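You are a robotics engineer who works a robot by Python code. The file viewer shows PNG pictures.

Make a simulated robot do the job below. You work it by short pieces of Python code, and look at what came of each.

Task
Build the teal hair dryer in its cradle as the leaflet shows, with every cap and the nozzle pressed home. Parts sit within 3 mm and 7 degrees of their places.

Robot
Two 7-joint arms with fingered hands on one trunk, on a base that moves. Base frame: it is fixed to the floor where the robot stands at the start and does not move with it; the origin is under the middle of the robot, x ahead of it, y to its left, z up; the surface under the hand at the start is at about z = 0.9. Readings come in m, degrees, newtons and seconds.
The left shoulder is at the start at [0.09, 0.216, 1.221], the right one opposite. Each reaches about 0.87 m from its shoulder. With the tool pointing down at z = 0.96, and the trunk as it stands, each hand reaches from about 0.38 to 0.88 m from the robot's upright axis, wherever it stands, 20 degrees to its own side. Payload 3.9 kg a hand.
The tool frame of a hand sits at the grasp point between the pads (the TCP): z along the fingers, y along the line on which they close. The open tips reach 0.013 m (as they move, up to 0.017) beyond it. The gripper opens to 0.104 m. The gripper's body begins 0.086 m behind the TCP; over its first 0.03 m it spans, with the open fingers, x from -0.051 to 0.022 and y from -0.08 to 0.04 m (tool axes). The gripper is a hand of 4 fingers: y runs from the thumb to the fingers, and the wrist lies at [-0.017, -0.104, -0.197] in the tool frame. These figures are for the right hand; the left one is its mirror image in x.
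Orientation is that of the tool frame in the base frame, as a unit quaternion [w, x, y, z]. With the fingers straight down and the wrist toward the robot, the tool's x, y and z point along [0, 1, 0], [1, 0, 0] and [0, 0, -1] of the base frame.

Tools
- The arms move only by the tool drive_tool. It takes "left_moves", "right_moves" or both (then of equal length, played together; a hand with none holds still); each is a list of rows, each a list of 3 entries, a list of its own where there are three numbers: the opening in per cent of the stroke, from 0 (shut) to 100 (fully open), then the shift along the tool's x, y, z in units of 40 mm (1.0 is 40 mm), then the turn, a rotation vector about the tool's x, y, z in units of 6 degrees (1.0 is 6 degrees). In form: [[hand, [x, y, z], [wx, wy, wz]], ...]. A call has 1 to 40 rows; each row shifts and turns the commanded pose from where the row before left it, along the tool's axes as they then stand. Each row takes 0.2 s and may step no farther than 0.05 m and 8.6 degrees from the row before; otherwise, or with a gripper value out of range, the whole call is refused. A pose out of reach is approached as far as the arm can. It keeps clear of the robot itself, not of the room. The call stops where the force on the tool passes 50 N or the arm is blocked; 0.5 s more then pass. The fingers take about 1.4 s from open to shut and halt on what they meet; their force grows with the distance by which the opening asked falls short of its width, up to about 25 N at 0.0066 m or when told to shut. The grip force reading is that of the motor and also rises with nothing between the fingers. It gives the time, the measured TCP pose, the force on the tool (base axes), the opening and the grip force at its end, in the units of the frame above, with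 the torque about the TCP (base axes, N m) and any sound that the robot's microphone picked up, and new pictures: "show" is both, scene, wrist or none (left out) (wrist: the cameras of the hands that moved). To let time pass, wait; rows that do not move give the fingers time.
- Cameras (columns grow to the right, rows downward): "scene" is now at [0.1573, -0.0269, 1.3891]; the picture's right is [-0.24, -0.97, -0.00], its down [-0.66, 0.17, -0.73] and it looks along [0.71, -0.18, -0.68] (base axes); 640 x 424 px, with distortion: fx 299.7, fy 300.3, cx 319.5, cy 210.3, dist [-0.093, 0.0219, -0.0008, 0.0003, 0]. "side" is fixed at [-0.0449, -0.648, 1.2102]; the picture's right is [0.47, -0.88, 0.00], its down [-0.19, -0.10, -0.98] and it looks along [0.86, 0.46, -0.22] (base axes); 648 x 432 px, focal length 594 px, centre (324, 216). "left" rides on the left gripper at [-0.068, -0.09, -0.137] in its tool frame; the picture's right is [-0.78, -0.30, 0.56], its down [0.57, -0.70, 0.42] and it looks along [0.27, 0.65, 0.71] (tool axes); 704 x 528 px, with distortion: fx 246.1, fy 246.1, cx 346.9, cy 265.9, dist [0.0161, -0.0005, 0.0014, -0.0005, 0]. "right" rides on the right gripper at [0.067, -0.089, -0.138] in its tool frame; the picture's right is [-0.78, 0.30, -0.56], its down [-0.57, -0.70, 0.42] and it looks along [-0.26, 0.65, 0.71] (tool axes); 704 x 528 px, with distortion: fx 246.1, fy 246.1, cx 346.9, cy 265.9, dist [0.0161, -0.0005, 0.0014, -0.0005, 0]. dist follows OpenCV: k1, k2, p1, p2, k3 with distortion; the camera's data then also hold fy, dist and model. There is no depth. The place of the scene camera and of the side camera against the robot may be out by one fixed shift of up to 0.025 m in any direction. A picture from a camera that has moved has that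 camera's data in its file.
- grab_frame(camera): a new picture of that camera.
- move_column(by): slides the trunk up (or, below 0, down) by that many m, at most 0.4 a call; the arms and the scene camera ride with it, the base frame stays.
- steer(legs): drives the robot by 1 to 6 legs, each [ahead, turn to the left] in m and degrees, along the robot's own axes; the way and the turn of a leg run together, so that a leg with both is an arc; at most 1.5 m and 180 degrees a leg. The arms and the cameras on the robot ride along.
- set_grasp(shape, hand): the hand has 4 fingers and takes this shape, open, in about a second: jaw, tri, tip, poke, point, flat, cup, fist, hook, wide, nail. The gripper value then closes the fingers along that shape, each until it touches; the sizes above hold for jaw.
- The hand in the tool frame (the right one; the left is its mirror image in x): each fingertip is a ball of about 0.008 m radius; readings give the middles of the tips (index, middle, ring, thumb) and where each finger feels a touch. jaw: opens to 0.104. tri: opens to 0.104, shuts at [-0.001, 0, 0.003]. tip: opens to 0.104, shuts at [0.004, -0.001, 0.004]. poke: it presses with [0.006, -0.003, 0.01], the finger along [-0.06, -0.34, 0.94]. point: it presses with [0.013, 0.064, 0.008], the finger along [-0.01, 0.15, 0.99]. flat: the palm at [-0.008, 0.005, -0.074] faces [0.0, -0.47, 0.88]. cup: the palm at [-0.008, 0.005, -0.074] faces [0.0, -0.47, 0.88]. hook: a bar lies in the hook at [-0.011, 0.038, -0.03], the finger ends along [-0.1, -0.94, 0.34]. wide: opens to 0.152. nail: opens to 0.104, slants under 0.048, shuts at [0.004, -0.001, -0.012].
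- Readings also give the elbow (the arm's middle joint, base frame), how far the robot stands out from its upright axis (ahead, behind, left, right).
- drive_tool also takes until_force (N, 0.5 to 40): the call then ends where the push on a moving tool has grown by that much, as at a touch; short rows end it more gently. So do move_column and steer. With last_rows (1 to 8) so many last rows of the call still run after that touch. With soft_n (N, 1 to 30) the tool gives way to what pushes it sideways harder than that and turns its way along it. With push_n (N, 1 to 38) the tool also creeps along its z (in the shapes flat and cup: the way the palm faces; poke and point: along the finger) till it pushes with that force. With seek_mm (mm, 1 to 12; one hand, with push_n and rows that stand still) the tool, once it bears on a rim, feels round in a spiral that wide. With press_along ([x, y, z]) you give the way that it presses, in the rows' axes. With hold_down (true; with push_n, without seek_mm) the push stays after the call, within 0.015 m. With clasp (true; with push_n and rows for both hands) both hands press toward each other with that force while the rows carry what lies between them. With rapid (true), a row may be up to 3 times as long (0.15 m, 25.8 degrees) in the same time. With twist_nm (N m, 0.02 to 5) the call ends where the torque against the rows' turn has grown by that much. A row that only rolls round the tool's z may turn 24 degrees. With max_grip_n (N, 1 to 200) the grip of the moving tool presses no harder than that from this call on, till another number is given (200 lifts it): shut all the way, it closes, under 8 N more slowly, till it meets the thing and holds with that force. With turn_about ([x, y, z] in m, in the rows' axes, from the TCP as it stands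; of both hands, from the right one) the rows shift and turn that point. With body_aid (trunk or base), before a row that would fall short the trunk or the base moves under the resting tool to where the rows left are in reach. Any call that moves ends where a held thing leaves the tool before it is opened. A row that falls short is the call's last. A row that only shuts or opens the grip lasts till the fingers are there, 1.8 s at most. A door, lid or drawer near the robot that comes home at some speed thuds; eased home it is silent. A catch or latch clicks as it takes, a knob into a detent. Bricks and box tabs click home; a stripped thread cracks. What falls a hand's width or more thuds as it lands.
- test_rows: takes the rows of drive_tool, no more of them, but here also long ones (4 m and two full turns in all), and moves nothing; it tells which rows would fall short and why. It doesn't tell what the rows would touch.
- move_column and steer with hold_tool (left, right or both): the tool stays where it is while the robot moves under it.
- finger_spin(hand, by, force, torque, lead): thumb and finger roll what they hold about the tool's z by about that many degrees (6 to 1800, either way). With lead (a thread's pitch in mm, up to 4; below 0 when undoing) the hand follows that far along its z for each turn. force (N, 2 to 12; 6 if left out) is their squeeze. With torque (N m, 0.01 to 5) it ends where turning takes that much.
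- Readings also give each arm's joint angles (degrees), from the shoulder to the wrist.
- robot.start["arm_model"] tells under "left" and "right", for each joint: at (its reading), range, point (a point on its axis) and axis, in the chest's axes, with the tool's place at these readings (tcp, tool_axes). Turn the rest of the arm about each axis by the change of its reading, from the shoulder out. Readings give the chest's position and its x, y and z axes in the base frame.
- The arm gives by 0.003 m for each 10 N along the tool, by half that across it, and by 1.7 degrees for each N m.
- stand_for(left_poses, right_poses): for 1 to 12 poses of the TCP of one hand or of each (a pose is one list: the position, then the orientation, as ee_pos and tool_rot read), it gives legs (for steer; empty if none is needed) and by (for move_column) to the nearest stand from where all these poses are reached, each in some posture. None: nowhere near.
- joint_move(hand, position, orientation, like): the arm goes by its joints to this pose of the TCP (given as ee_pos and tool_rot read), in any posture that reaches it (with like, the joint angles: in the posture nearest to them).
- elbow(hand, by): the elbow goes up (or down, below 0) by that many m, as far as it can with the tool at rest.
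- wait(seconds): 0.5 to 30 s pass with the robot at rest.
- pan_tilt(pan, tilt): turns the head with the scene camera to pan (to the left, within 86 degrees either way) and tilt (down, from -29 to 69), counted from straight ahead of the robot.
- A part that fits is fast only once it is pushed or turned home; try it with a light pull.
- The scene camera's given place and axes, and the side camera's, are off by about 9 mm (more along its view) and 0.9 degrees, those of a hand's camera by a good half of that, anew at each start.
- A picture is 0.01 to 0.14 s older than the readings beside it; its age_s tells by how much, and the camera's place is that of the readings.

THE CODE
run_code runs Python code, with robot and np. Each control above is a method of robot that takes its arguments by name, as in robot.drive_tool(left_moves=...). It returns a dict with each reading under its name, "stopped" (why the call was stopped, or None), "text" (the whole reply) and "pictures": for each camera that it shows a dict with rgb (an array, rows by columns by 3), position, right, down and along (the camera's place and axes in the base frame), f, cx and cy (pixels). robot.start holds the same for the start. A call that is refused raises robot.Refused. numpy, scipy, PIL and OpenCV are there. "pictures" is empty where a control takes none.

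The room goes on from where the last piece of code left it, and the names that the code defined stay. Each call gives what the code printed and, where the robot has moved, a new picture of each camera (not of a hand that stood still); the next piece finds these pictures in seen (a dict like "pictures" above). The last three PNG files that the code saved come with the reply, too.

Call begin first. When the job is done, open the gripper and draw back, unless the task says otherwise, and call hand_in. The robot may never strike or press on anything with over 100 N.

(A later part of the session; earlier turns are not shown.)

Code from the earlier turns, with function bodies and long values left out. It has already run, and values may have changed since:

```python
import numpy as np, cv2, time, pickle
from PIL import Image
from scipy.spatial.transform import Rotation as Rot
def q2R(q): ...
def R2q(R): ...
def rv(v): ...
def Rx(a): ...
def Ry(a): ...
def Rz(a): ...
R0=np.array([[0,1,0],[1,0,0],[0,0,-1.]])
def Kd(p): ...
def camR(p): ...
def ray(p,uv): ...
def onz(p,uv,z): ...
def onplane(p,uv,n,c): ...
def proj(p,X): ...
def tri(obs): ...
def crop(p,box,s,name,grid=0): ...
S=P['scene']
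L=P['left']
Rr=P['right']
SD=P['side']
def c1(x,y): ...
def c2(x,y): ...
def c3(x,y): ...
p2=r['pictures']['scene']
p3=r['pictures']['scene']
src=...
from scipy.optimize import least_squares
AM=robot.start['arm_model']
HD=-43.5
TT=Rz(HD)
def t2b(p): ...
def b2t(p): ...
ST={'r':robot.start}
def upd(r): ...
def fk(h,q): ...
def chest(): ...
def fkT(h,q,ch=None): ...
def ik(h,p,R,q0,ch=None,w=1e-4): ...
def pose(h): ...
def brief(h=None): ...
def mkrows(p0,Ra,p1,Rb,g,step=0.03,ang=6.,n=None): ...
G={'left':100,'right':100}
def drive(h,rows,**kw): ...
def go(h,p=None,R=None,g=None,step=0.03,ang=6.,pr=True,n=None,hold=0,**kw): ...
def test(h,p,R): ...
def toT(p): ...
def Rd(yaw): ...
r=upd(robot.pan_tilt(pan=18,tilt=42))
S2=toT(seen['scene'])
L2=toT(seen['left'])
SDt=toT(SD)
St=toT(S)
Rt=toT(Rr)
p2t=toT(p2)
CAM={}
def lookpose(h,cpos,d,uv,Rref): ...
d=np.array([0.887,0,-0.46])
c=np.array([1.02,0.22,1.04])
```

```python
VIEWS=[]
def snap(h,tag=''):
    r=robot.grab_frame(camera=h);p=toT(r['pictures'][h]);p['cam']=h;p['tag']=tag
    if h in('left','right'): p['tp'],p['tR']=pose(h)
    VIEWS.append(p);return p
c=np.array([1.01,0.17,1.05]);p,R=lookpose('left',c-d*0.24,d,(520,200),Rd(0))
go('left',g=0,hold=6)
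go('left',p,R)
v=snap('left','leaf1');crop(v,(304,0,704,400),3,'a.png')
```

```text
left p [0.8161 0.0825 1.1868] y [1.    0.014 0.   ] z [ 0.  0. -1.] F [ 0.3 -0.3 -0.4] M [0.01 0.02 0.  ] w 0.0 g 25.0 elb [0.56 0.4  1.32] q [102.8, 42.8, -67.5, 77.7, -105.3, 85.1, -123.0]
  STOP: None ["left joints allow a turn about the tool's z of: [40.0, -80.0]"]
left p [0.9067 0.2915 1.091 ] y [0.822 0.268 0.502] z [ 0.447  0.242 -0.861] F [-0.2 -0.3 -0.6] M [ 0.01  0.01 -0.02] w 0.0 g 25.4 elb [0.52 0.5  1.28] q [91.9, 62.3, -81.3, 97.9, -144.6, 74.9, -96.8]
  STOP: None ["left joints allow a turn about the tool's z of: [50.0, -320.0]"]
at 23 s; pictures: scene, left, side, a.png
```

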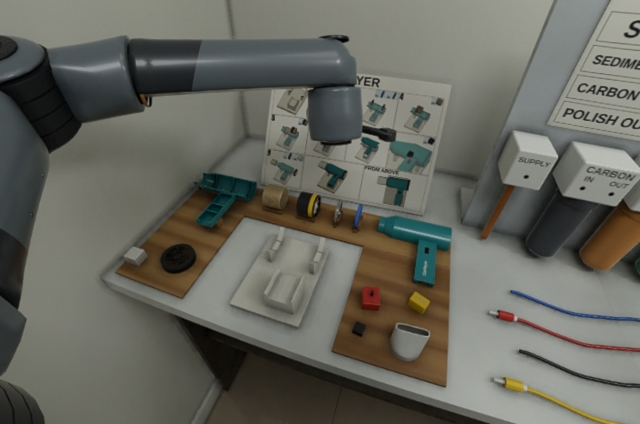

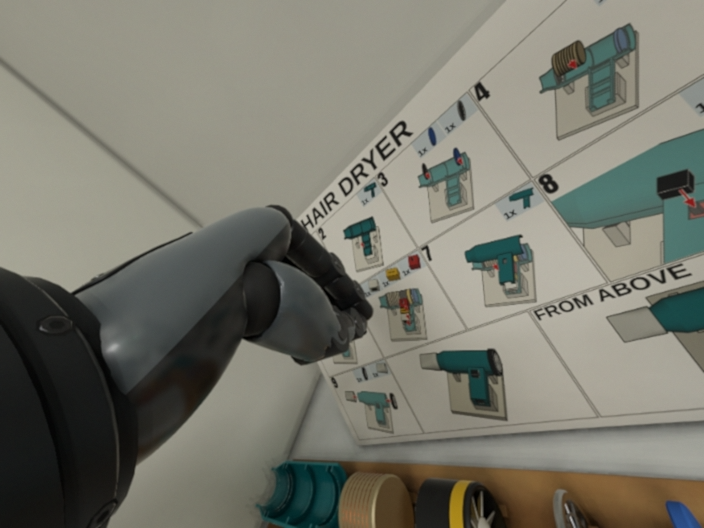

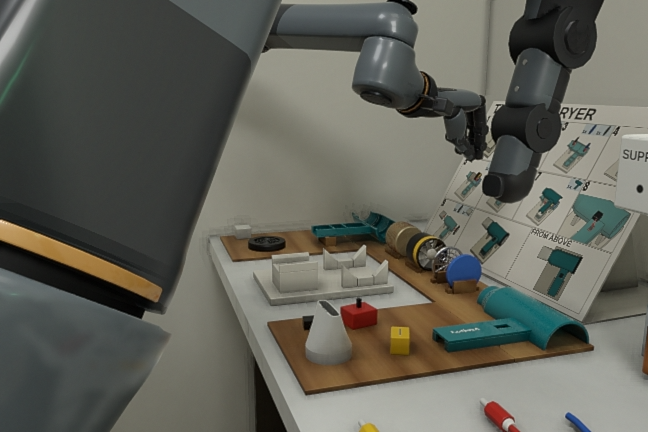

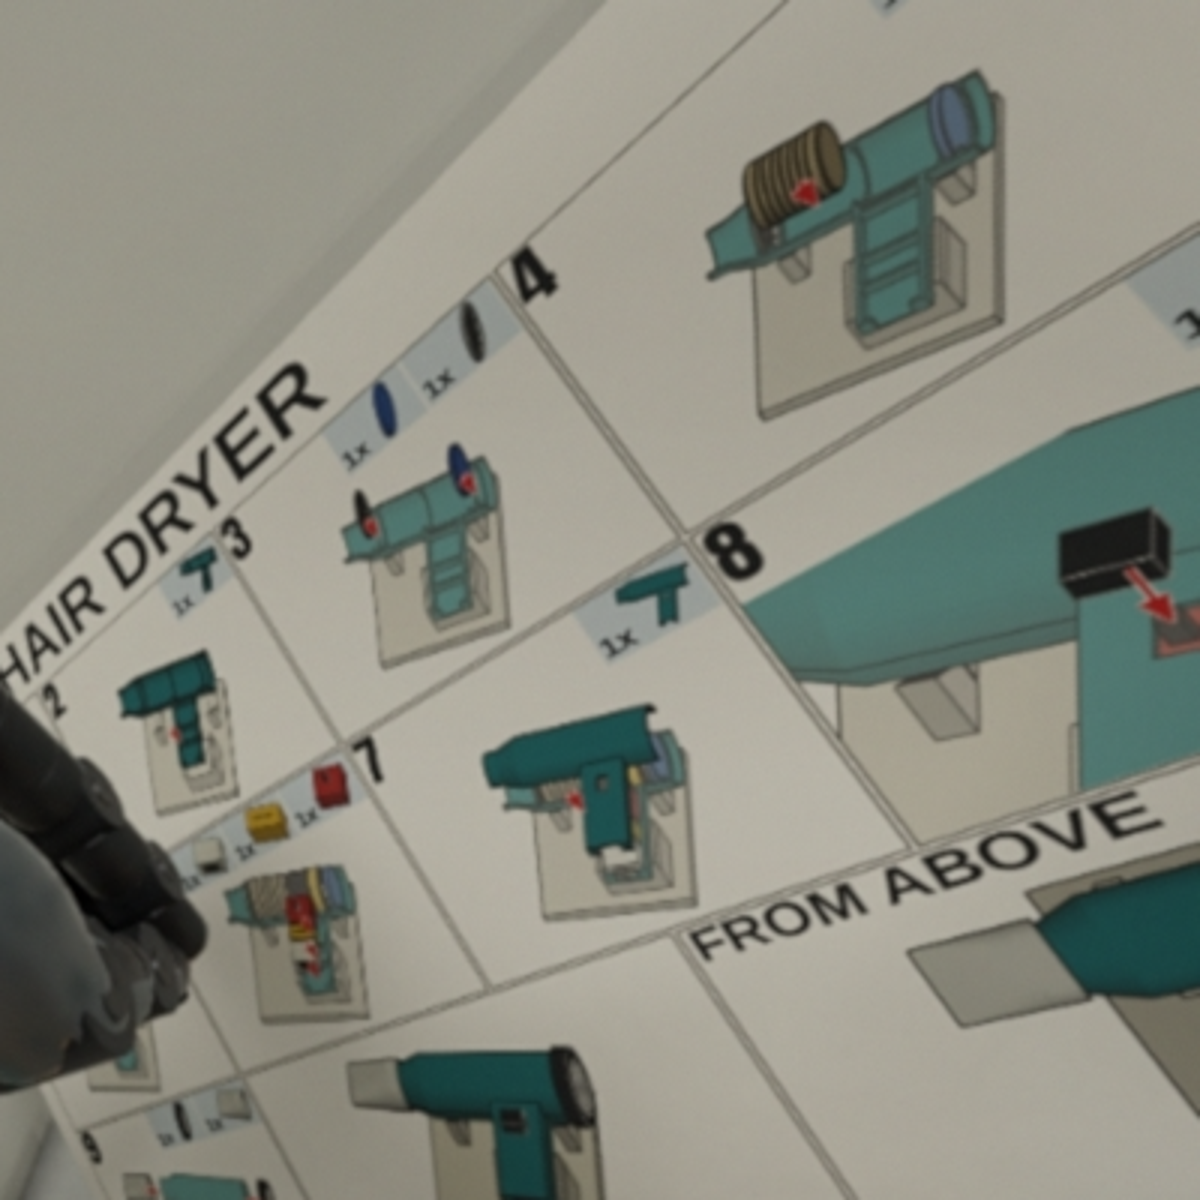

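```python
src=r'''
def brief(h=None):
    r=ST['r']
    for k in ([h] if h else ['left','right']):
        p,R=pose(k)
        print(k,'p',p,'y',np.round(R[:,1],3),'z',np.round(R[:,2],3),'F',np.round(b2t(r[k+'_contact_force']),1),'M',np.round(b2t(r[k+'_moment']),2),'w',r[k+'_width'],'g',r[k+'_finger_force'],'elb',np.round(b2t(r[k+'_elbow']),2),'q',np.round(r[k+'_joint angles']).astype(int))
    ex=[l for l in r['text'].split('\n') if (not l.startswith(('clock','left_','right_','trunk travel','robot x','stands out','chest ','head pan','left joints allow','right joints allow')) or 'touch' in l.split(':')[0])]
    if r['stopped'] or ex: print('  >>',r['stopped'],ex)
def sols(h,p,R,ch=None,N=40,seed=0):
    rng=np.random.default_rng(seed);lo,hi=np.array(AM[h]['range']).T;out=[]
    for i in range(N):
        q,e=ik(h,np.array(p,float),R,rng.uniform(lo,hi),ch)
        if e<0.005: out.append((q,fkT(h,q,ch)[2][3],np.min(np.minimum(q-lo,hi-q))))
    return out
def showsols(h,p,R,ch=None,N=30):
    o=sols(h,p,R,ch,N);o.sort(key=lambda s:s[1][2])
    for q,e,m in o: print('   ',np.round(q).astype(int),np.round(e,2),round(m))
'''
open('h3.py','w').write(src); exec(src)
c=np.array([1.01,0.36,1.05]);p,R=lookpose('left',c-d*0.22,d,(520,200),Rd(0))
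print(p);showsols('left',p,R)
print('shell');showsols('left',[0.85,0.56,0.95],Rd(0))
print('heater');showsols('left',[0.84,0.41,0.96],Rd(-90))
```

```text
[0.9267 0.4806 1.0819]
    [ 36  11   9  94 -15 -66  15] [0.48 0.37 0.99] 34
    [ 34  18   3  95 -11 -67  22] [0.47 0.4  0.99] 41
    [ 34  20   2  95 -10 -67  23] [0.47 0.41 0.99] 43
    [ 39   2  17  93 -21 -64   6] [0.49 0.32 0.99] 25
    [  34   51   -5   93 -162   65 -148] [0.45 0.54 1.08] 2
    [  34   52   -5   93 -162   65 -148] [0.45 0.54 1.08] 2
    [  37   57  -11   93 -158   64 -142] [0.44 0.55 1.1 ] 6
    [ 40  65 -37 100  14 -62  66] [0.44 0.56 1.13] 44
    [ 50  75 -54 101  18 -58  77] [0.44 0.58 1.18] 43
    [  54   75  -41   92 -147   57 -124] [0.44 0.58 1.2 ] 17
    [  54   76  -42   92 -147   57 -123] [0.44 0.58 1.2 ] 17
    [108 -21 113  90 -47 -35 -56] [0.53 0.15 1.24] 2
    [110 -21 131 102 162  36  89] [0.53 0.15 1.24] 2
    [110 -21 131 102 162  35  89] [0.53 0.15 1.24] 2
    [110 -21 131 102 162  35  89] [0.53 0.15 1.24] 2
    [111 -21 132 102 162  35  89] [0.53 0.15 1.24] 2
    [ 81  83 -94 103  21 -51  95] [0.44 0.57 1.26] 41
    [  79   82  -75   92 -142   51 -111] [0.44 0.57 1.27] 22
    [  85   83 -100  103   21  -50   97] [0.44 0.57 1.27] 41
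    [ 100   80 -103   91 -139   46 -101] [0.45 0.55 1.31] 25
    [-64 145  41  93  27 -39 114] [0.44 0.51 1.33] 2
    [ 120   74 -145  102   20  -41  119] [0.45 0.52 1.36] 2
    [129   0 145  89 -43 -23 -92] [0.53 0.21 1.36] 2
shell
    [ 35  20  24  84  17 -87 -16] [0.47 0.42 1.  ] 28
    [  34   23   39   77 -162   86  147] [0.46 0.44 1.  ] 2
    [  34   23   39   77 -162   86  147] [0.46 0.44 1.  ] 2
    [ 28  33  11  86  32 -82  -4] [0.44 0.48 1.01] 33
    [ 28  35   9  86  33 -81  -2] [0.44 0.48 1.01] 34
    [  27   44   15   72 -136   75  163] [0.42 0.52 1.04] 9
    [  27   46   13   71 -134   75  164] [0.42 0.53 1.04] 8
    [ 79  -2  90  74 -40 -77 -58] [0.57 0.28 1.14] 21
    [ 44  83 -53  92  74 -44  26] [0.4 0.6 1.2] 52
    [  79   86 -103   72  -61   31  170] [0.42 0.58 1.26] 2
    [105  13 134  70 -75 -55 -72] [0.58 0.31 1.28] 13
    [  90   85 -119   72  -52   26  166] [0.43 0.57 1.28] 6
    [  92   84 -122   73  -50   26  165] [0.43 0.57 1.28] 7
    [108  13 144  91 117  53  81] [0.58 0.3  1.29] 3
    [109  14 145  91 116  52  81] [0.58 0.3  1.29] 2
    [109  14 145  91 116  52  81] [0.58 0.3  1.29] 2
    [109  14 145  91 115  52  81] [0.58 0.3  1.29] 2
    [ 105   80 -145   75  -27   19  151] [0.44 0.55 1.31] 2
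    [ 105   80 -145   75  -27   19  151] [0.44 0.55 1.31] 2
    [ 105   80 -145   75  -27   19  151] [0.44 0.55 1.31] 2
heater
    [  49   31    3   63   66 -111  -76] [0.52 0.44 1.07] 4
    [  49   33   -1   64   71 -109  -75] [0.52 0.45 1.08] 6
    [  52   27   25   44 -141  113   79] [0.53 0.43 1.08] 2
    [  49   35   -4   64   74 -108  -74] [0.52 0.46 1.08] 7
    [  52   30   17   42 -132  111   81] [0.53 0.44 1.08] 4
    [  52   32   13   42 -128  109   82] [0.53 0.45 1.09] 6
    [  52   34    8   41 -122  108   82] [0.53 0.46 1.09] 7
    [ 53  44 -17  40 -97 100  85] [0.52 0.48 1.11] 15
    [ 52  49 -25  65  95 -96 -73] [0.51 0.5  1.12] 19
    [ 86   3 109  64 119 113  40] [0.58 0.29 1.17] 2
    [ 86   3 109  64 119 113  40] [0.58 0.29 1.17] 2
    [  84    5   92   44  -41 -112 -116] [0.58 0.3  1.18] 3
    [ 74  61 -90  45 -35  80  78] [0.52 0.51 1.2 ] 35
    [ 75  61 -92  46 -34  79  77] [0.52 0.51 1.21] 36
    [ 77  61 -96  46 -31  78  76] [0.52 0.51 1.21] 37
    [  96   12  127   41  -76 -101 -121] [0.59 0.32 1.23] 14
    [ 101   17  145   40  -94  -95 -122] [0.59 0.33 1.26] 2
    [104  16 145  65  83  94  36] [0.58 0.32 1.27] 2
    [104  16 145  65  83  94  36] [0.58 0.32 1.27] 2
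    [  97   56 -143   54    7   72   62] [0.53 0.48 1.28] 4
    [  98   56 -145   54    9   72   61] [0.53 0.48 1.28] 2
at 23 s; pictures: none, as the robot has not moved
```

```python
p,R=pose('left');pA=np.array([0.76,0.15,1.2]);RA=R
qn=np.array(ST['r']['left_joint angles'])
qa,e=ik('left',pA,RA,qn);print(qa,e,fkT('left',qa)[2][3])
qb,e=ik('left',pA,RA,[36,11,9,94,-15,-66,15]);print(qb,e)
for s in np.linspace(0,1,11):
    a,B,pts=fkT('left',qa+(qb-qa)*s);print(np.round(a,2),np.round(pts[3],2),np.round(pts[5],2),np.round(a+B@CAM['left'][0],2))
go('left',pA)
```

```text
[ 108.1442   51.328   -72.788   110.6563 -130.0276  104.898   -90.8698] 2.0568284345295357e-05 [0.5344 0.4292 1.3489]
[  45.4165  -14.7993  -27.2762  107.828   -49.0721 -106.2395   28.9725] 2.9880619206310224e-05
[0.76 0.15 1.2 ] [0.53 0.43 1.35] [0.58 0.09 1.32] [0.65 0.03 1.27]
[0.71 0.01 1.15] [0.56 0.41 1.32] [0.56 0.07 1.3 ] [ 0.59 -0.03  1.28]
[ 0.62 -0.1   1.15] [0.57 0.39 1.28] [0.54 0.05 1.29] [ 0.55 -0.06  1.31]
[ 0.53 -0.18  1.22] [0.58 0.37 1.24] [0.52 0.03 1.29] [ 0.53 -0.05  1.35]
[ 0.47 -0.19  1.32] [0.59 0.35 1.2 ] [0.51 0.03 1.3 ] [ 0.53 -0.03  1.38]
[ 0.47 -0.15  1.44] [0.58 0.32 1.16] [0.5  0.03 1.31] [ 0.56 -0.01  1.38]
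[ 0.53 -0.08  1.51] [0.57 0.3  1.12] [0.5  0.03 1.32] [0.59 0.01 1.37]
[0.63 0.01 1.52] [0.56 0.28 1.09] [0.51 0.04 1.33] [0.61 0.02 1.34]
[0.72 0.08 1.45] [0.53 0.26 1.06] [0.53 0.05 1.33] [0.62 0.02 1.31]
[0.77 0.13 1.33] [0.51 0.24 1.03] [0.55 0.07 1.33] [0.63 0.02 1.29]
[0.76 0.15 1.2 ] [0.48 0.21 1.01] [0.58 0.09 1.32] [0.65 0.03 1.27]
left p [0.7629 0.1501 1.1995] y [0.822 0.268 0.502] z [ 0.447  0.242 -0.861] F [-0.2 -0.7 -1.2] M [0.02 0.01 0.02] w 0.0 g 25.0 elb [0.54 0.43 1.35] q [ 109   51  -73  110 -130  105  -91]
at 25 s; pictures: scene, left, side
```

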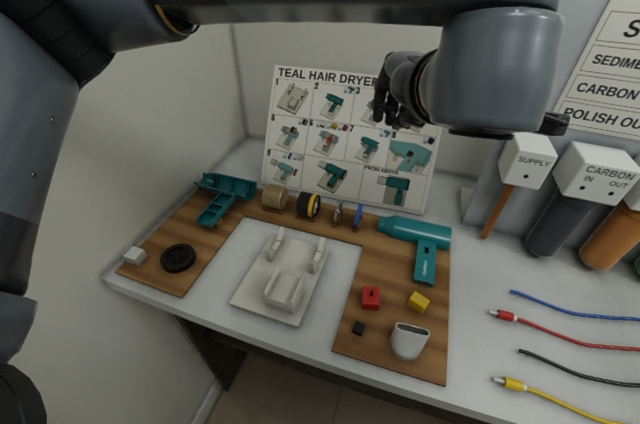

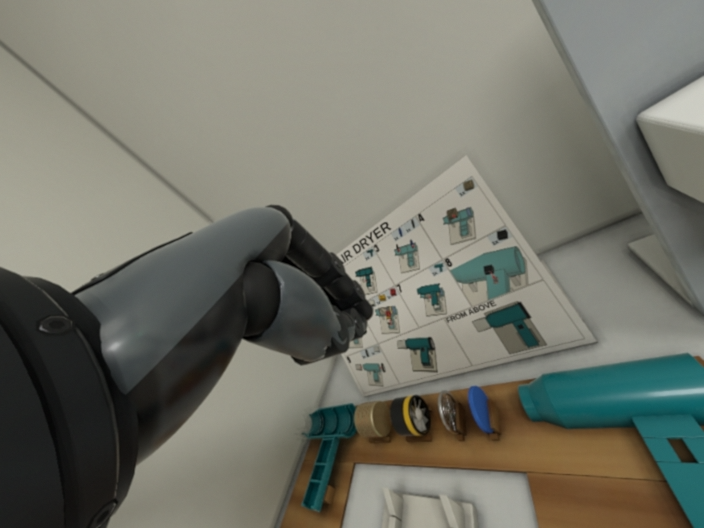

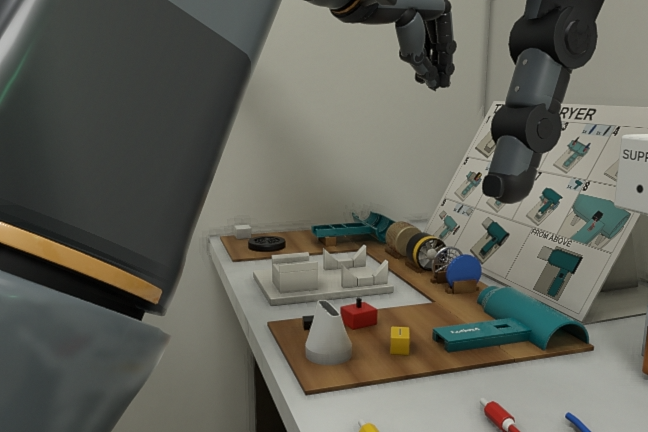

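```python
src=r'''
def simq(h,qs,n=4):
    for qa,qb in zip(qs[:-1],qs[1:]):
        qa=np.array(qa,float);qb=np.array(qb,float)
        for s in np.linspace(0,1,n+1)[1:]:
            a,B,pts=fkT(h,qa+(qb-qa)*s);print('tcp',np.round(a,2),'elb',np.round(pts[3],2),'wr',np.round(pts[5],2),'cam',np.round(a+B@CAM[h][0],2))
        print()
def jmove(h,p,R,like,pr=True):
    r=upd(robot.joint_move(hand=h,position=t2b(p).tolist(),orientation=R2q(TT@R),like=[float(x) for x in like]))
    if pr: brief(h)
    return r
def jq(h,q):
    p,R,_=fkT(h,q);return jmove(h,p,R,q)
def qnow(h): return np.array(ST['r'][h+'_joint angles'])
'''
open('h4.py','w').write(src); exec(src)
qe,e=ik('left',np.array([0.85,0.33,1.15]),R,[36,11,9,94,-15,-66,15]);print(qe,e)
qs=[qnow('left'),[90,45,-55,90,-125,55,-70],[62,30,-28,90,-90,5,-35],[48,18,-15,95,-55,-35,-5],qe]
simq('left',qs)
```

```text
[ 37.3555  -0.6364  -6.5501 110.3997 -31.2736 -87.4286  20.1162] 1.6256565334618066e-05
tcp [0.79 0.1  1.2 ] elb [0.54 0.43 1.33] wr [0.61 0.09 1.33] cam [0.67 0.01 1.3 ]
tcp [0.81 0.05 1.21] elb [0.55 0.43 1.31] wr [0.63 0.1  1.34] cam [0.68 0.01 1.33]
tcp [0.83 0.01 1.23] elb [0.56 0.43 1.29] wr [0.66 0.11 1.34] cam [0.71 0.01 1.36]
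tcp [ 0.85 -0.01  1.26] elb [0.56 0.43 1.27] wr [0.69 0.12 1.34] cam [0.73 0.03 1.39]

tcp [ 0.81 -0.06  1.3 ] elb [0.57 0.42 1.23] wr [0.69 0.12 1.34] cam [0.73 0.05 1.41]
tcp [ 0.79 -0.07  1.36] elb [0.57 0.42 1.19] wr [0.69 0.13 1.33] cam [0.74 0.09 1.42]
tcp [ 0.79 -0.03  1.42] elb [0.57 0.41 1.15] wr [0.7  0.15 1.33] cam [0.76 0.14 1.41]
tcp [0.82 0.05 1.46] elb [0.56 0.41 1.12] wr [0.71 0.18 1.32] cam [0.79 0.2  1.38]

tcp [0.83 0.1  1.48] elb [0.55 0.4  1.1 ] wr [0.71 0.19 1.32] cam [0.8  0.22 1.35]
tcp [0.85 0.17 1.48] elb [0.55 0.39 1.08] wr [0.71 0.21 1.31] cam [0.81 0.24 1.32]
tcp [0.88 0.23 1.45] elb [0.54 0.39 1.06] wr [0.71 0.22 1.3 ] cam [0.81 0.25 1.28]
tcp [0.91 0.29 1.4 ] elb [0.53 0.38 1.04] wr [0.72 0.24 1.29] cam [0.81 0.25 1.25]

tcp [0.91 0.32 1.34] elb [0.52 0.36 1.02] wr [0.7  0.25 1.29] cam [0.79 0.23 1.24]
tcp [0.9  0.34 1.28] elb [0.51 0.34 1.01] wr [0.69 0.25 1.28] cam [0.77 0.22 1.23]
tcp [0.88 0.34 1.21] elb [0.49 0.32 0.99] wr [0.68 0.26 1.28] cam [0.76 0.21 1.22]
tcp [0.85 0.33 1.15] elb [0.48 0.3  0.98] wr [0.67 0.27 1.27] cam [0.74 0.21 1.22]
at 25 s; pictures: none, as the robot has not moved
```

```python
qs=[qnow('left'),[90,55,-62,100,-125,55,-70],[60,40,-30,98,-90,5,-35],[46,22,-15,100,-55,-40,-5],qe]
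simq('left',qs,2)
for q in qs[1:]:
    r=jq('left',q)
    if r['stopped']: break
print(chest())
```

```text
tcp [0.81 0.08 1.19] elb [0.54 0.45 1.31] wr [0.63 0.12 1.32] cam [0.68 0.03 1.3 ]
tcp [0.84 0.04 1.21] elb [0.54 0.47 1.28] wr [0.67 0.16 1.31] cam [0.71 0.07 1.34]

tcp [ 0.77 -0.04  1.32] elb [0.55 0.46 1.2 ] wr [0.67 0.16 1.31] cam [0.71 0.11 1.39]
tcp [0.79 0.06 1.45] elb [0.54 0.46 1.13] wr [0.68 0.21 1.31] cam [0.76 0.23 1.38]

tcp [0.82 0.19 1.49] elb [0.54 0.43 1.08] wr [0.68 0.23 1.31] cam [0.78 0.26 1.33]
tcp [0.88 0.32 1.4 ] elb [0.52 0.4  1.04] wr [0.7  0.26 1.29] cam [0.79 0.27 1.26]

tcp [0.88 0.36 1.28] elb [0.5  0.35 1.  ] wr [0.68 0.26 1.28] cam [0.77 0.23 1.23]
tcp [0.85 0.33 1.15] elb [0.48 0.3  0.98] wr [0.67 0.27 1.27] cam [0.74 0.21 1.22]

left p [0.8383 0.0426 1.2115] y [0.933 0.329 0.145] z [ 0.343 -0.695 -0.631] F [-0.  -0.4  0.6] M [0.   0.01 0.  ] w 0.0 g 24.6 elb [0.54 0.47 1.27] q [  89   55  -61  100 -126   56  -70]
left p [0.7862 0.0608 1.4514] y [ 0.703 -0.588 -0.4  ] z [ 0.094 -0.48   0.872] F [ 0.2 -0.1  0.3] M [0.02 0.02 0.03] w 0.0 g 24.6 elb [0.52 0.5  1.28] q [ 90  64 -70 100 -79 -22 -16]
left p [0.8809 0.3223 1.4012] y [ 0.456 -0.674  0.581] z [0.642 0.701 0.31 ] F [ 0.2 -0.1 -0.3] M [-0.01 -0.01  0.  ] w 0.0 g 24.6 elb [0.49 0.53 1.28] q [ 88  72 -81 106 -31 -72  43]
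left p [0.8502 0.3272 1.1513] y [0.823 0.267 0.501] z [ 0.448  0.235 -0.862] F [-0.1 -0.2  0.4] M [0.04 0.01 0.03] w 0.0 g 24.3 elb [0.48 0.55 1.17] q [ 59  66 -51 121  20 -90  78]
(array([0.2103, 0.1028, 1.1916]), array([[ 0.9999, -0.0141,  0.0003],
       [ 0.0141,  0.9999, -0.0002],
       [-0.0003,  0.0002,  1.    ]]))
at 32 s; pictures: scene, left, side
```

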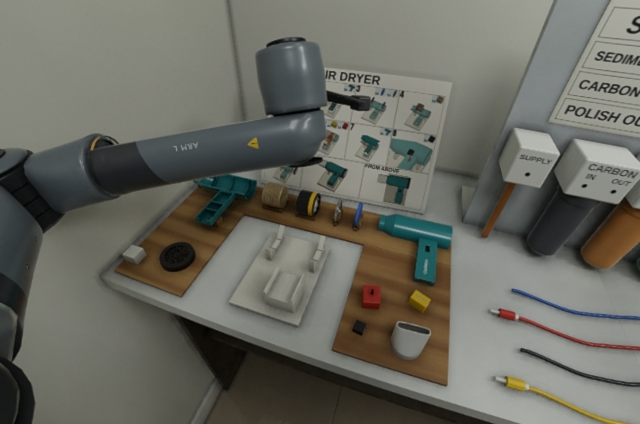

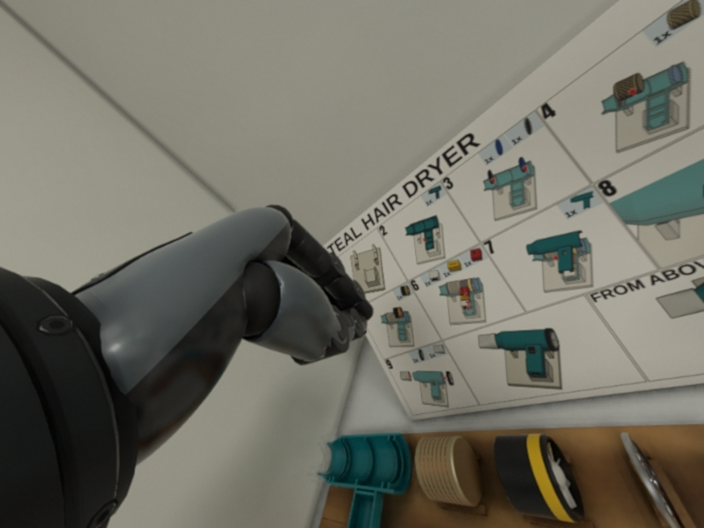

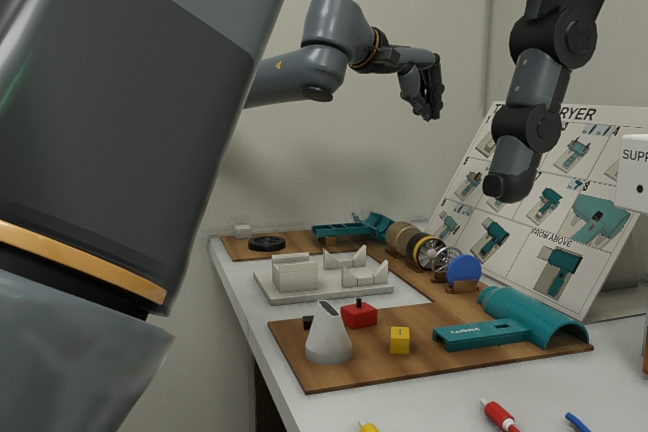

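```python
r=upd(robot.elbow(hand='left',by=-0.08));brief('left');print(r['stands out'])
r=upd(robot.elbow(hand='left',by=-0.08));brief('left');print(r['stands out'])
p,R=pose('left');go('left',p+[0.01,0,-0.01]);print(ST['r']['stands out'])
```

```text
left p [0.8491 0.3278 1.1509] y [0.822 0.266 0.504] z [ 0.449  0.241 -0.86 ] F [0.4 0.8 0.2] M [ 0.01 -0.    0.02] w 0.0 g 25.2 elb [0.49 0.51 1.1 ] q [ 48  52 -36 119   9 -95  64]
[0.669, 0.236, 0.483, 0.554]
left p [0.8494 0.3278 1.1504] y [0.822 0.268 0.502] z [ 0.448  0.239 -0.861] F [0.1 0.1 1.4] M [-0.   -0.01  0.  ] w 0.0 g 24.6 elb [0.49 0.43 1.01] q [ 40  28 -21 114 -10 -96  43]
[0.669, 0.236, 0.394, 0.554]
left p [0.8601 0.329  1.1419] y [0.822 0.271 0.5  ] z [ 0.446  0.239 -0.863] F [ 0.   0.4 -0.7] M [-0.01 -0.01 -0.03] w 0.0 g 25.0 elb [0.49 0.43 1.01] q [ 40  28 -22 112 -10 -94  44]
[0.68, 0.236, 0.394, 0.554]
at 35 s; pictures: scene, left, side
```

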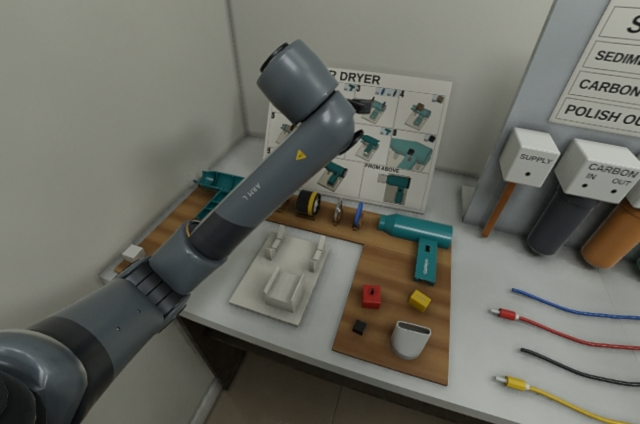

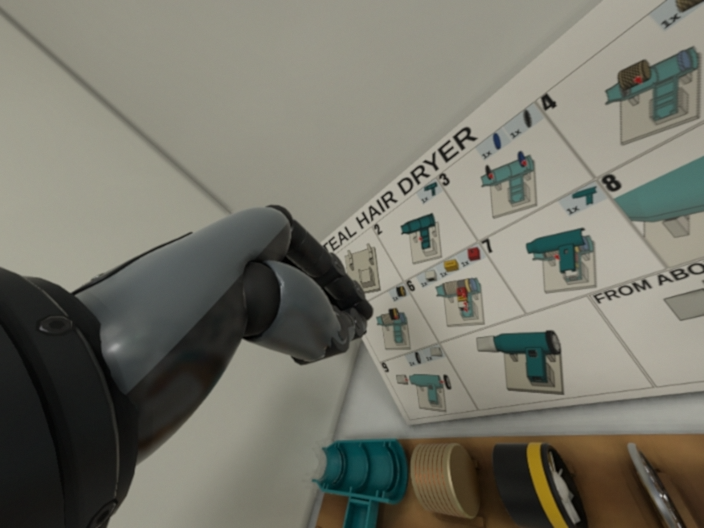

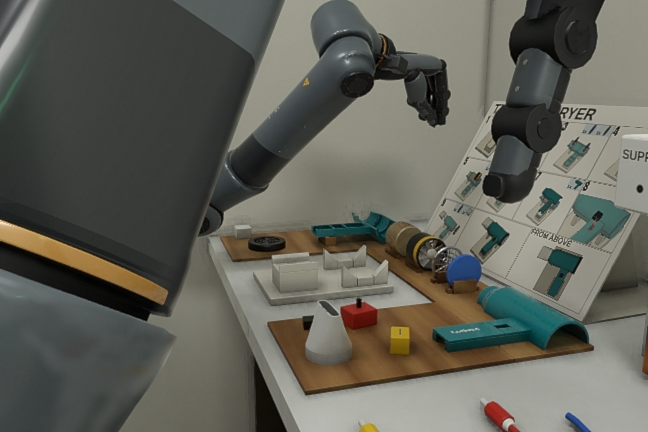

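```python
r=upd(robot.move_column(by=0.08));print(chest()[0])
LV=[]
for Y,z,dist in [(0.2,1.10,0.22),(0.3,1.1,0.21),(0.40,1.1,0.21),(0.40,1.03,0.22),(0.3,1.03,0.21),(0.12,1.03,0.22)]:
    c=np.array([1.01+(z-1.05)*0.52,Y,z]);p,R=lookpose('left',c-d*dist,d,(520,200),Rd(0))
    r=go('left',p,R)
    LV.append(snap('left','leaf'))
    if r['stopped'] or b2t(r['left_elbow'])[1]>0.54: break
def rect(p,o,ex,ey,w,h,res):
    u,v=np.meshgrid(np.arange(int(w/res)),np.arange(int(h/res)))
    X=np.array(o)+u.reshape(-1,1)*res*np.array(ex)+v.reshape(-1,1)*res*np.array(ey)
    Y=(X-p['position'])@camR(p);K,dd=Kd(p);x=Y[:,0]/Y[:,2];y=Y[:,1]/Y[:,2];r2=x*x+y*y
    k=1+dd[0]*r2+dd[1]*r2*r2;xd=x*k+2*dd[2]*x*y+dd[3]*(r2+2*x*x);yd=y*k+dd[2]*(r2+2*y*y)+2*dd[3]*x*y
    U=(K[0,0]*xd+K[0,2]).reshape(u.shape).astype('f4');V=(K[1,1]*yd+K[1,2]).reshape(u.shape).astype('f4')
    U[(Y[:,2]<0.01).reshape(u.shape)|(r2>5).reshape(u.shape)]=-10
    return cv2.remap(p['rgb'],U,V,cv2.INTER_CUBIC)
for i,k in enumerate([1,2,4]):
    Image.fromarray(rect(LV[k],(1.075,0.52,1.18),(0,-1,0),(-0.46,0,-0.887),0.46,0.32,0.0003)).save('abc'[i]+'.png')
```

```text
[0.2123 0.1018 1.2714]
left p [0.9521 0.3224 1.1312] y [0.824 0.268 0.499] z [ 0.445  0.238 -0.863] F [-0.4  0.6 -0.2] M [0.03 0.01 0.03] w 0.0 g 25.0 elb [0.5  0.41 1.09] q [ 41  24 -26  89 -14 -74  52]
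left p [0.9602 0.42   1.1275] y [0.824 0.268 0.499] z [ 0.445  0.238 -0.863] F [0.1 0.5 0.7] M [-0.02  0.04  0.01] w 0.0 g 25.3 elb [0.48 0.45 1.09] q [ 37  32 -19  88  -7 -66  46]
left p [0.9624 0.5222 1.1284] y [0.827 0.258 0.499] z [ 0.444  0.245 -0.862] F [-0.4 -0.2 -0.1] M [ 0.01 -0.01  0.03] w 0.0 g 24.9 elb [0.47 0.49 1.11] q [ 35  40 -13  85   3 -57  40]
left p [0.917  0.521  1.0617] y [0.822 0.27  0.501] z [ 0.446  0.24  -0.862] F [0.  0.1 0.3] M [-0.01  0.    0.01] w 0.0 g 25.7 elb [0.41 0.5  1.07] q [ 22  38 -12  93  -4 -54  44]
left p [0.9259 0.419  1.0571] y [0.827 0.262 0.498] z [ 0.446  0.237 -0.863] F [ 0.1  0.1 -0.1] M [0.04 0.03 0.02] w 0.0 g 24.7 elb [0.43 0.45 1.06] q [ 26  30 -19  93 -14 -61  50]
left p [0.9166 0.2428 1.0613] y [0.823 0.27  0.5  ] z [ 0.445  0.241 -0.863] F [-1.2  0.5 -1.2] M [-0.02 -0.01 -0.05] w 0.0 g 25.0 elb [0.47 0.36 1.05] q [ 35  14 -33  88 -28 -75  60]
at 45 s; pictures: scene, right, left, side, a.png, b.png, c.png
```

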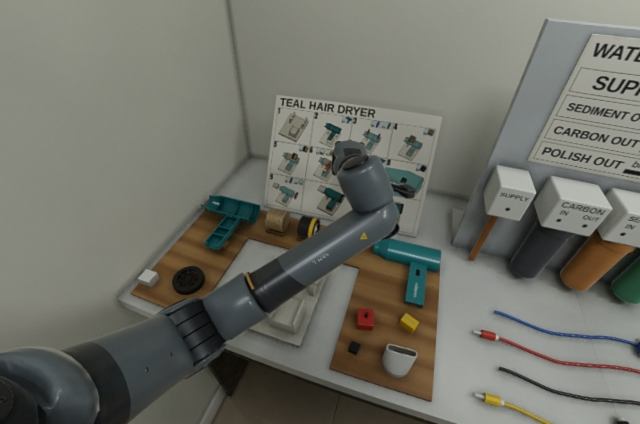

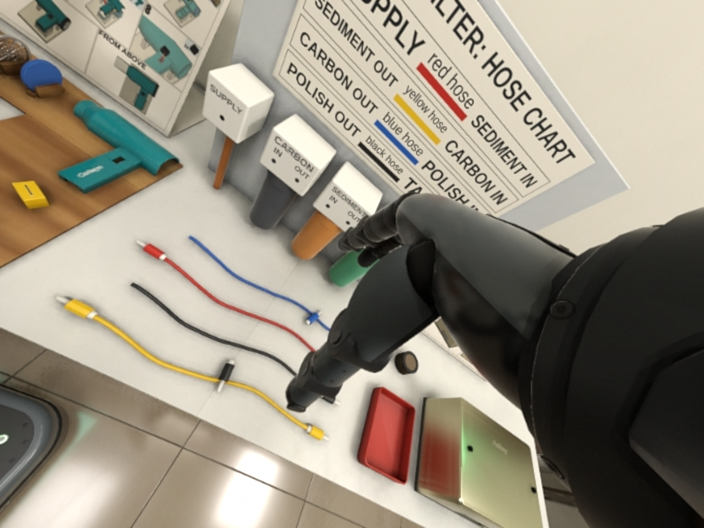

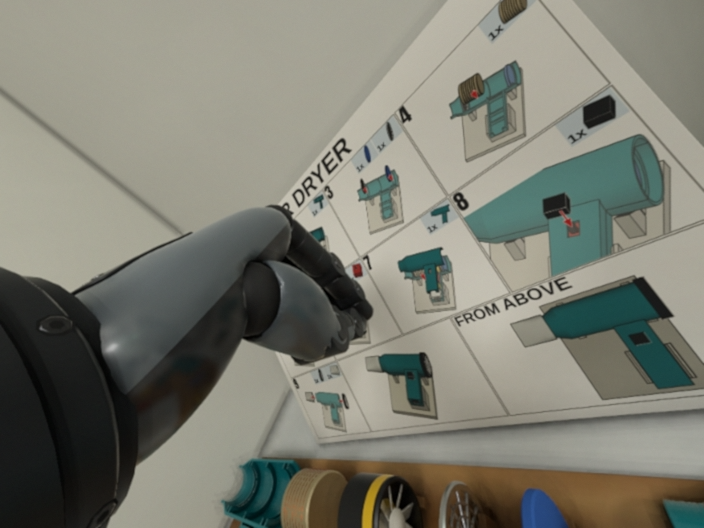

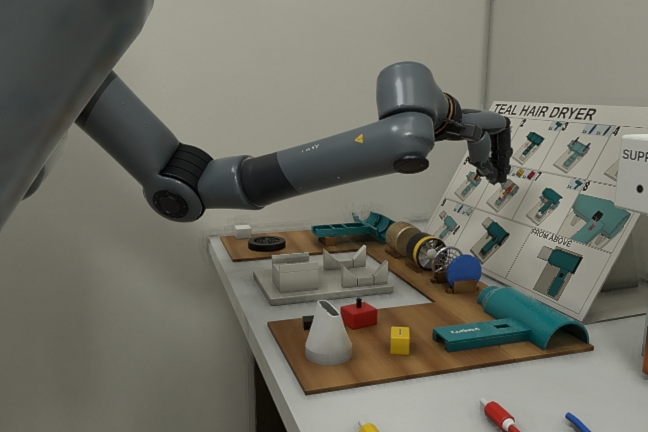

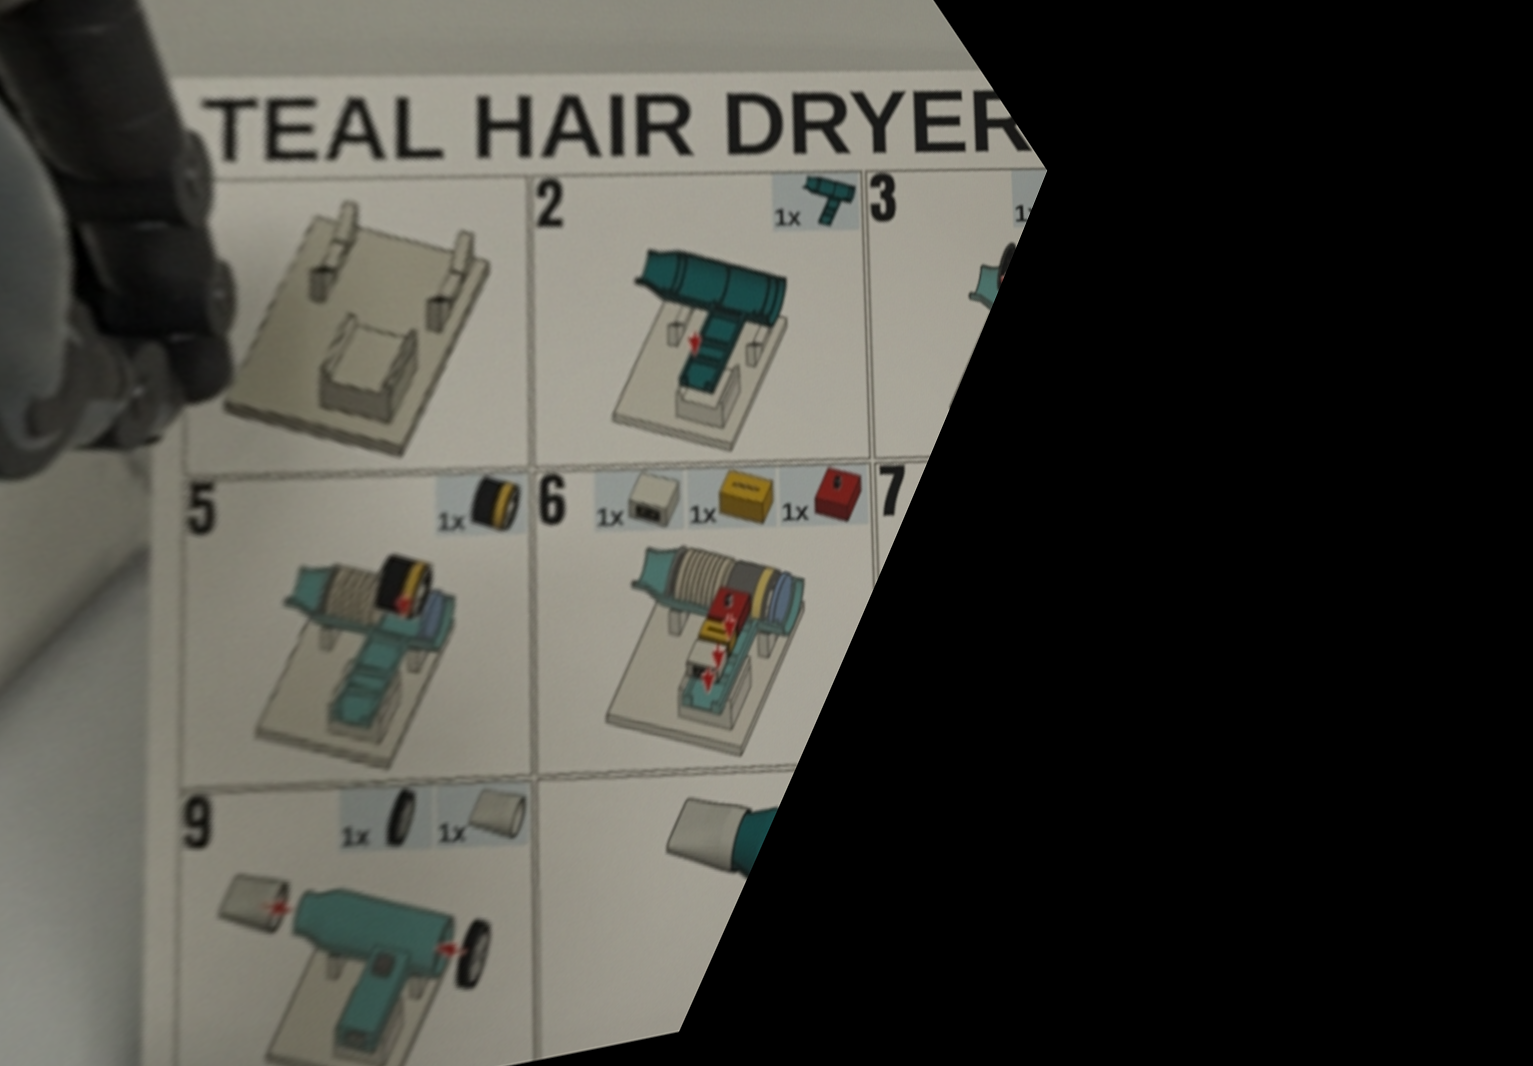

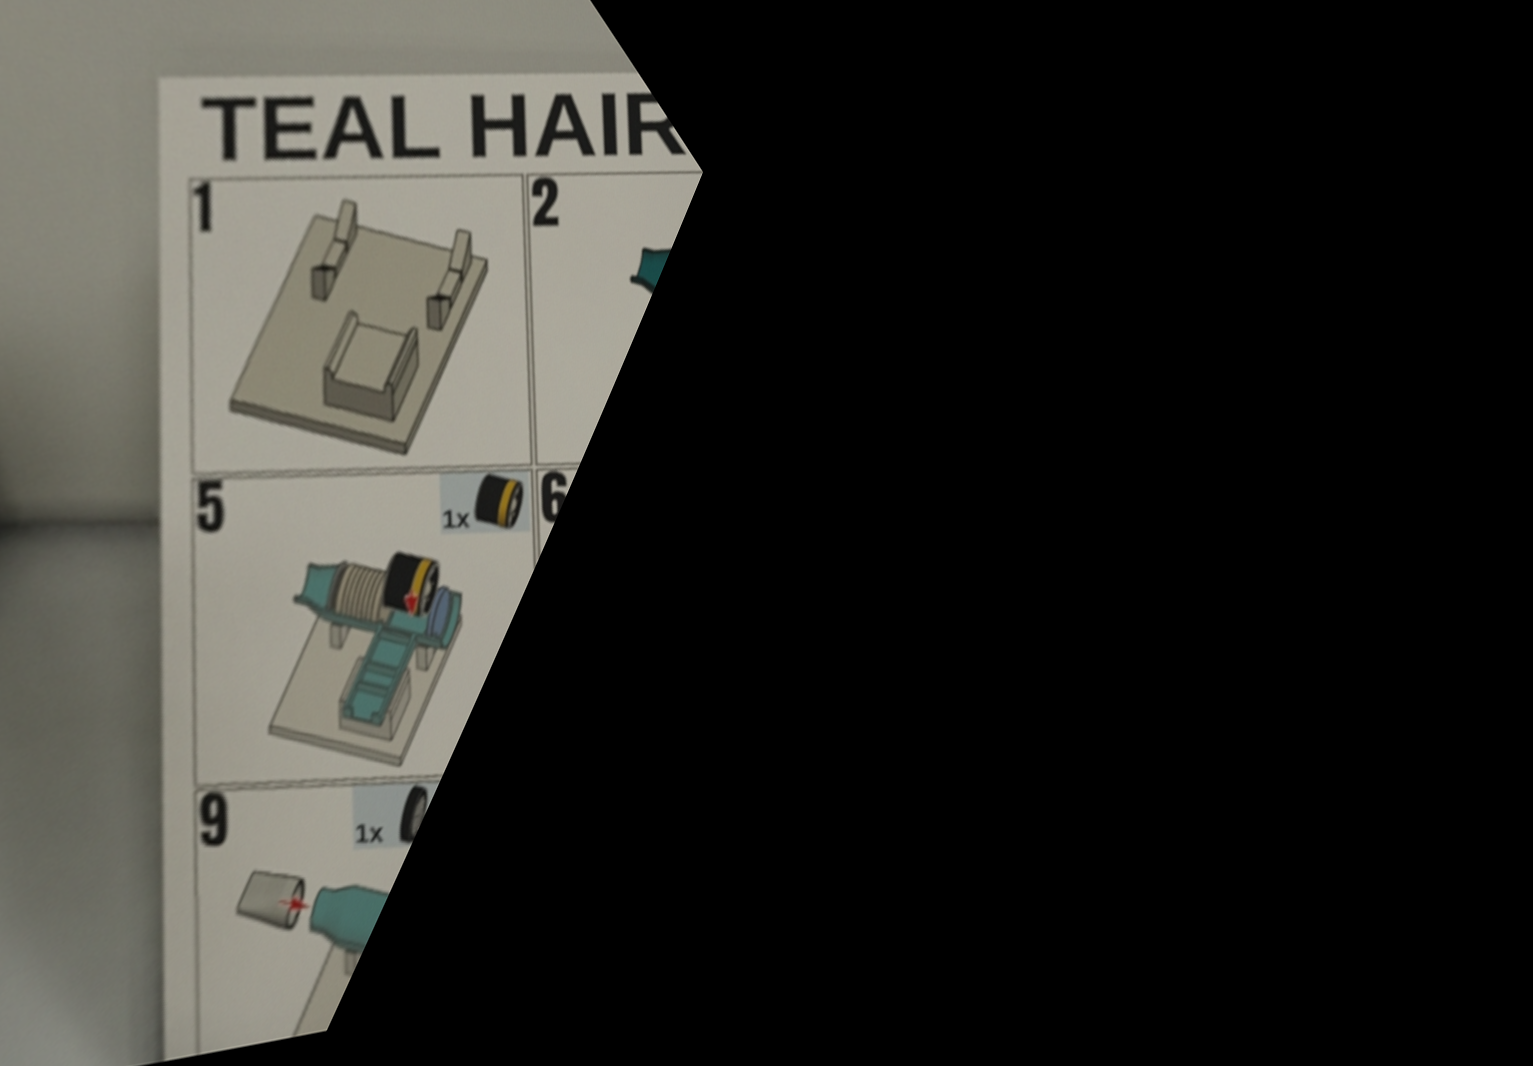

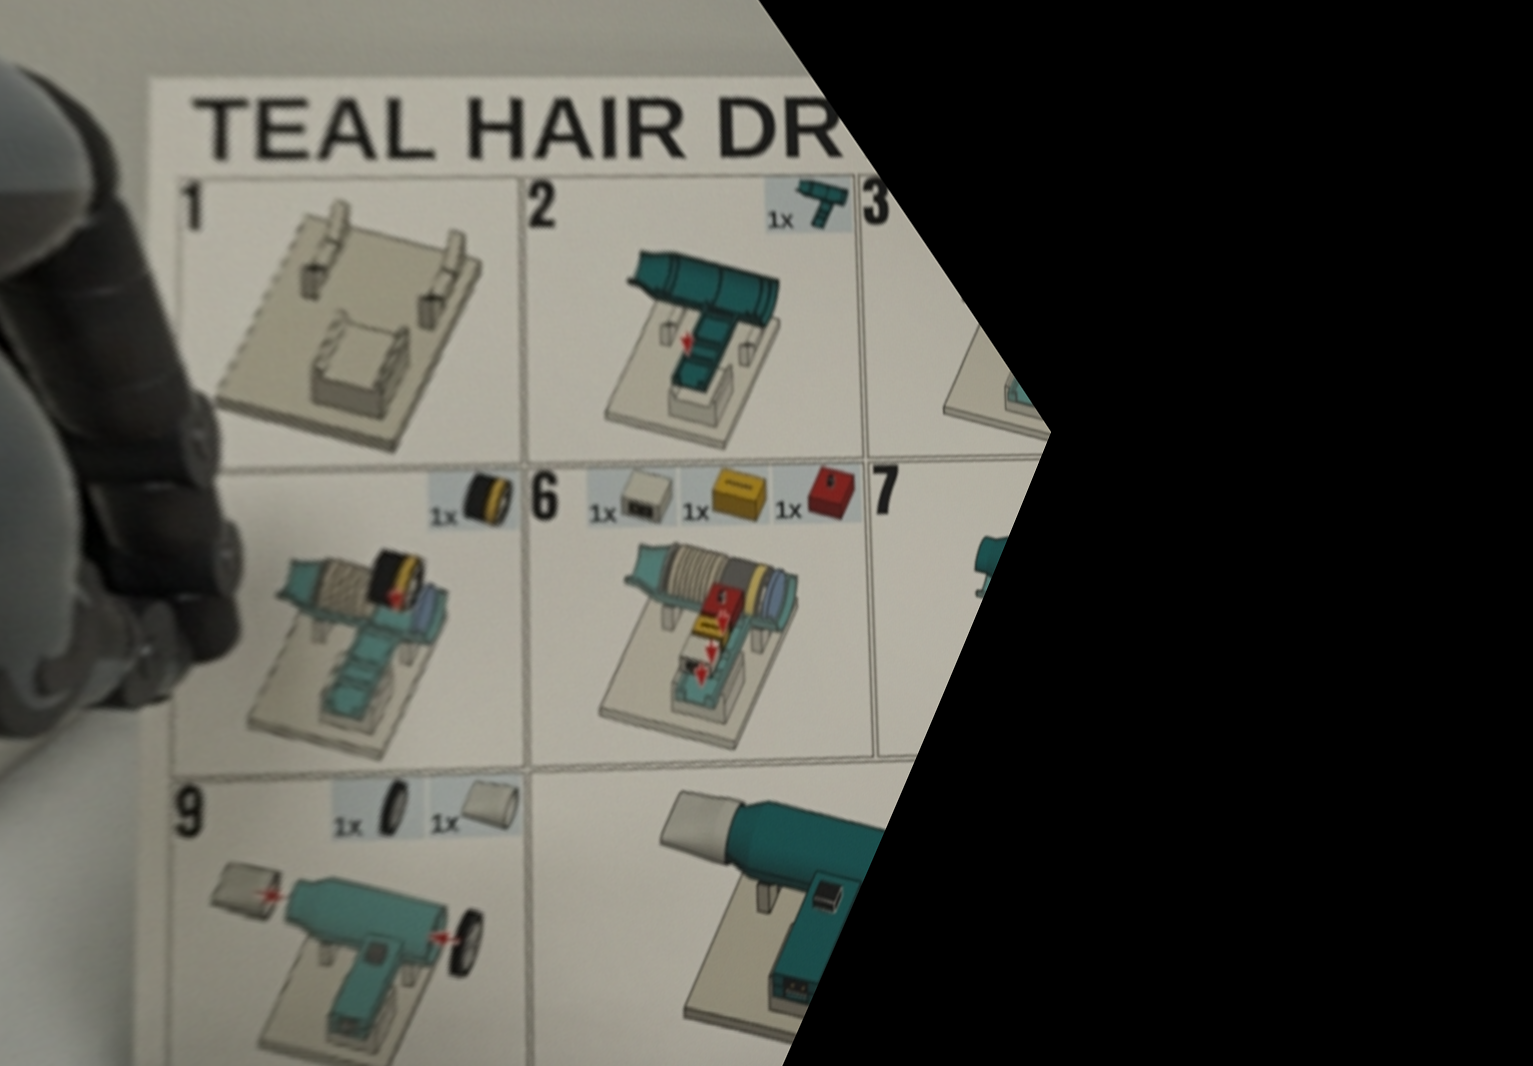

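```python
ex,ey=np.array((0,-1,0.)),np.array((-0.46,0,-0.887));o=np.array((1.075,0.52,1.18))
Image.fromarray(rect(LV[5],o+ex*0.2+ey*0.04,ex,ey,0.28,0.32,0.00025)).save('a.png')
Image.fromarray(rect(LV[0],o+ex*0.15+ey*0.04,ex,ey,0.26,0.32,0.00025)).save('b.png')
Image.fromarray(rect(LV[4],o+ex*0.15+ey*0.13,ex,ey,0.13,0.2,0.00015)).save('c.png')
```

```text
at 45 s; pictures: a.png, b.png, c.png
```

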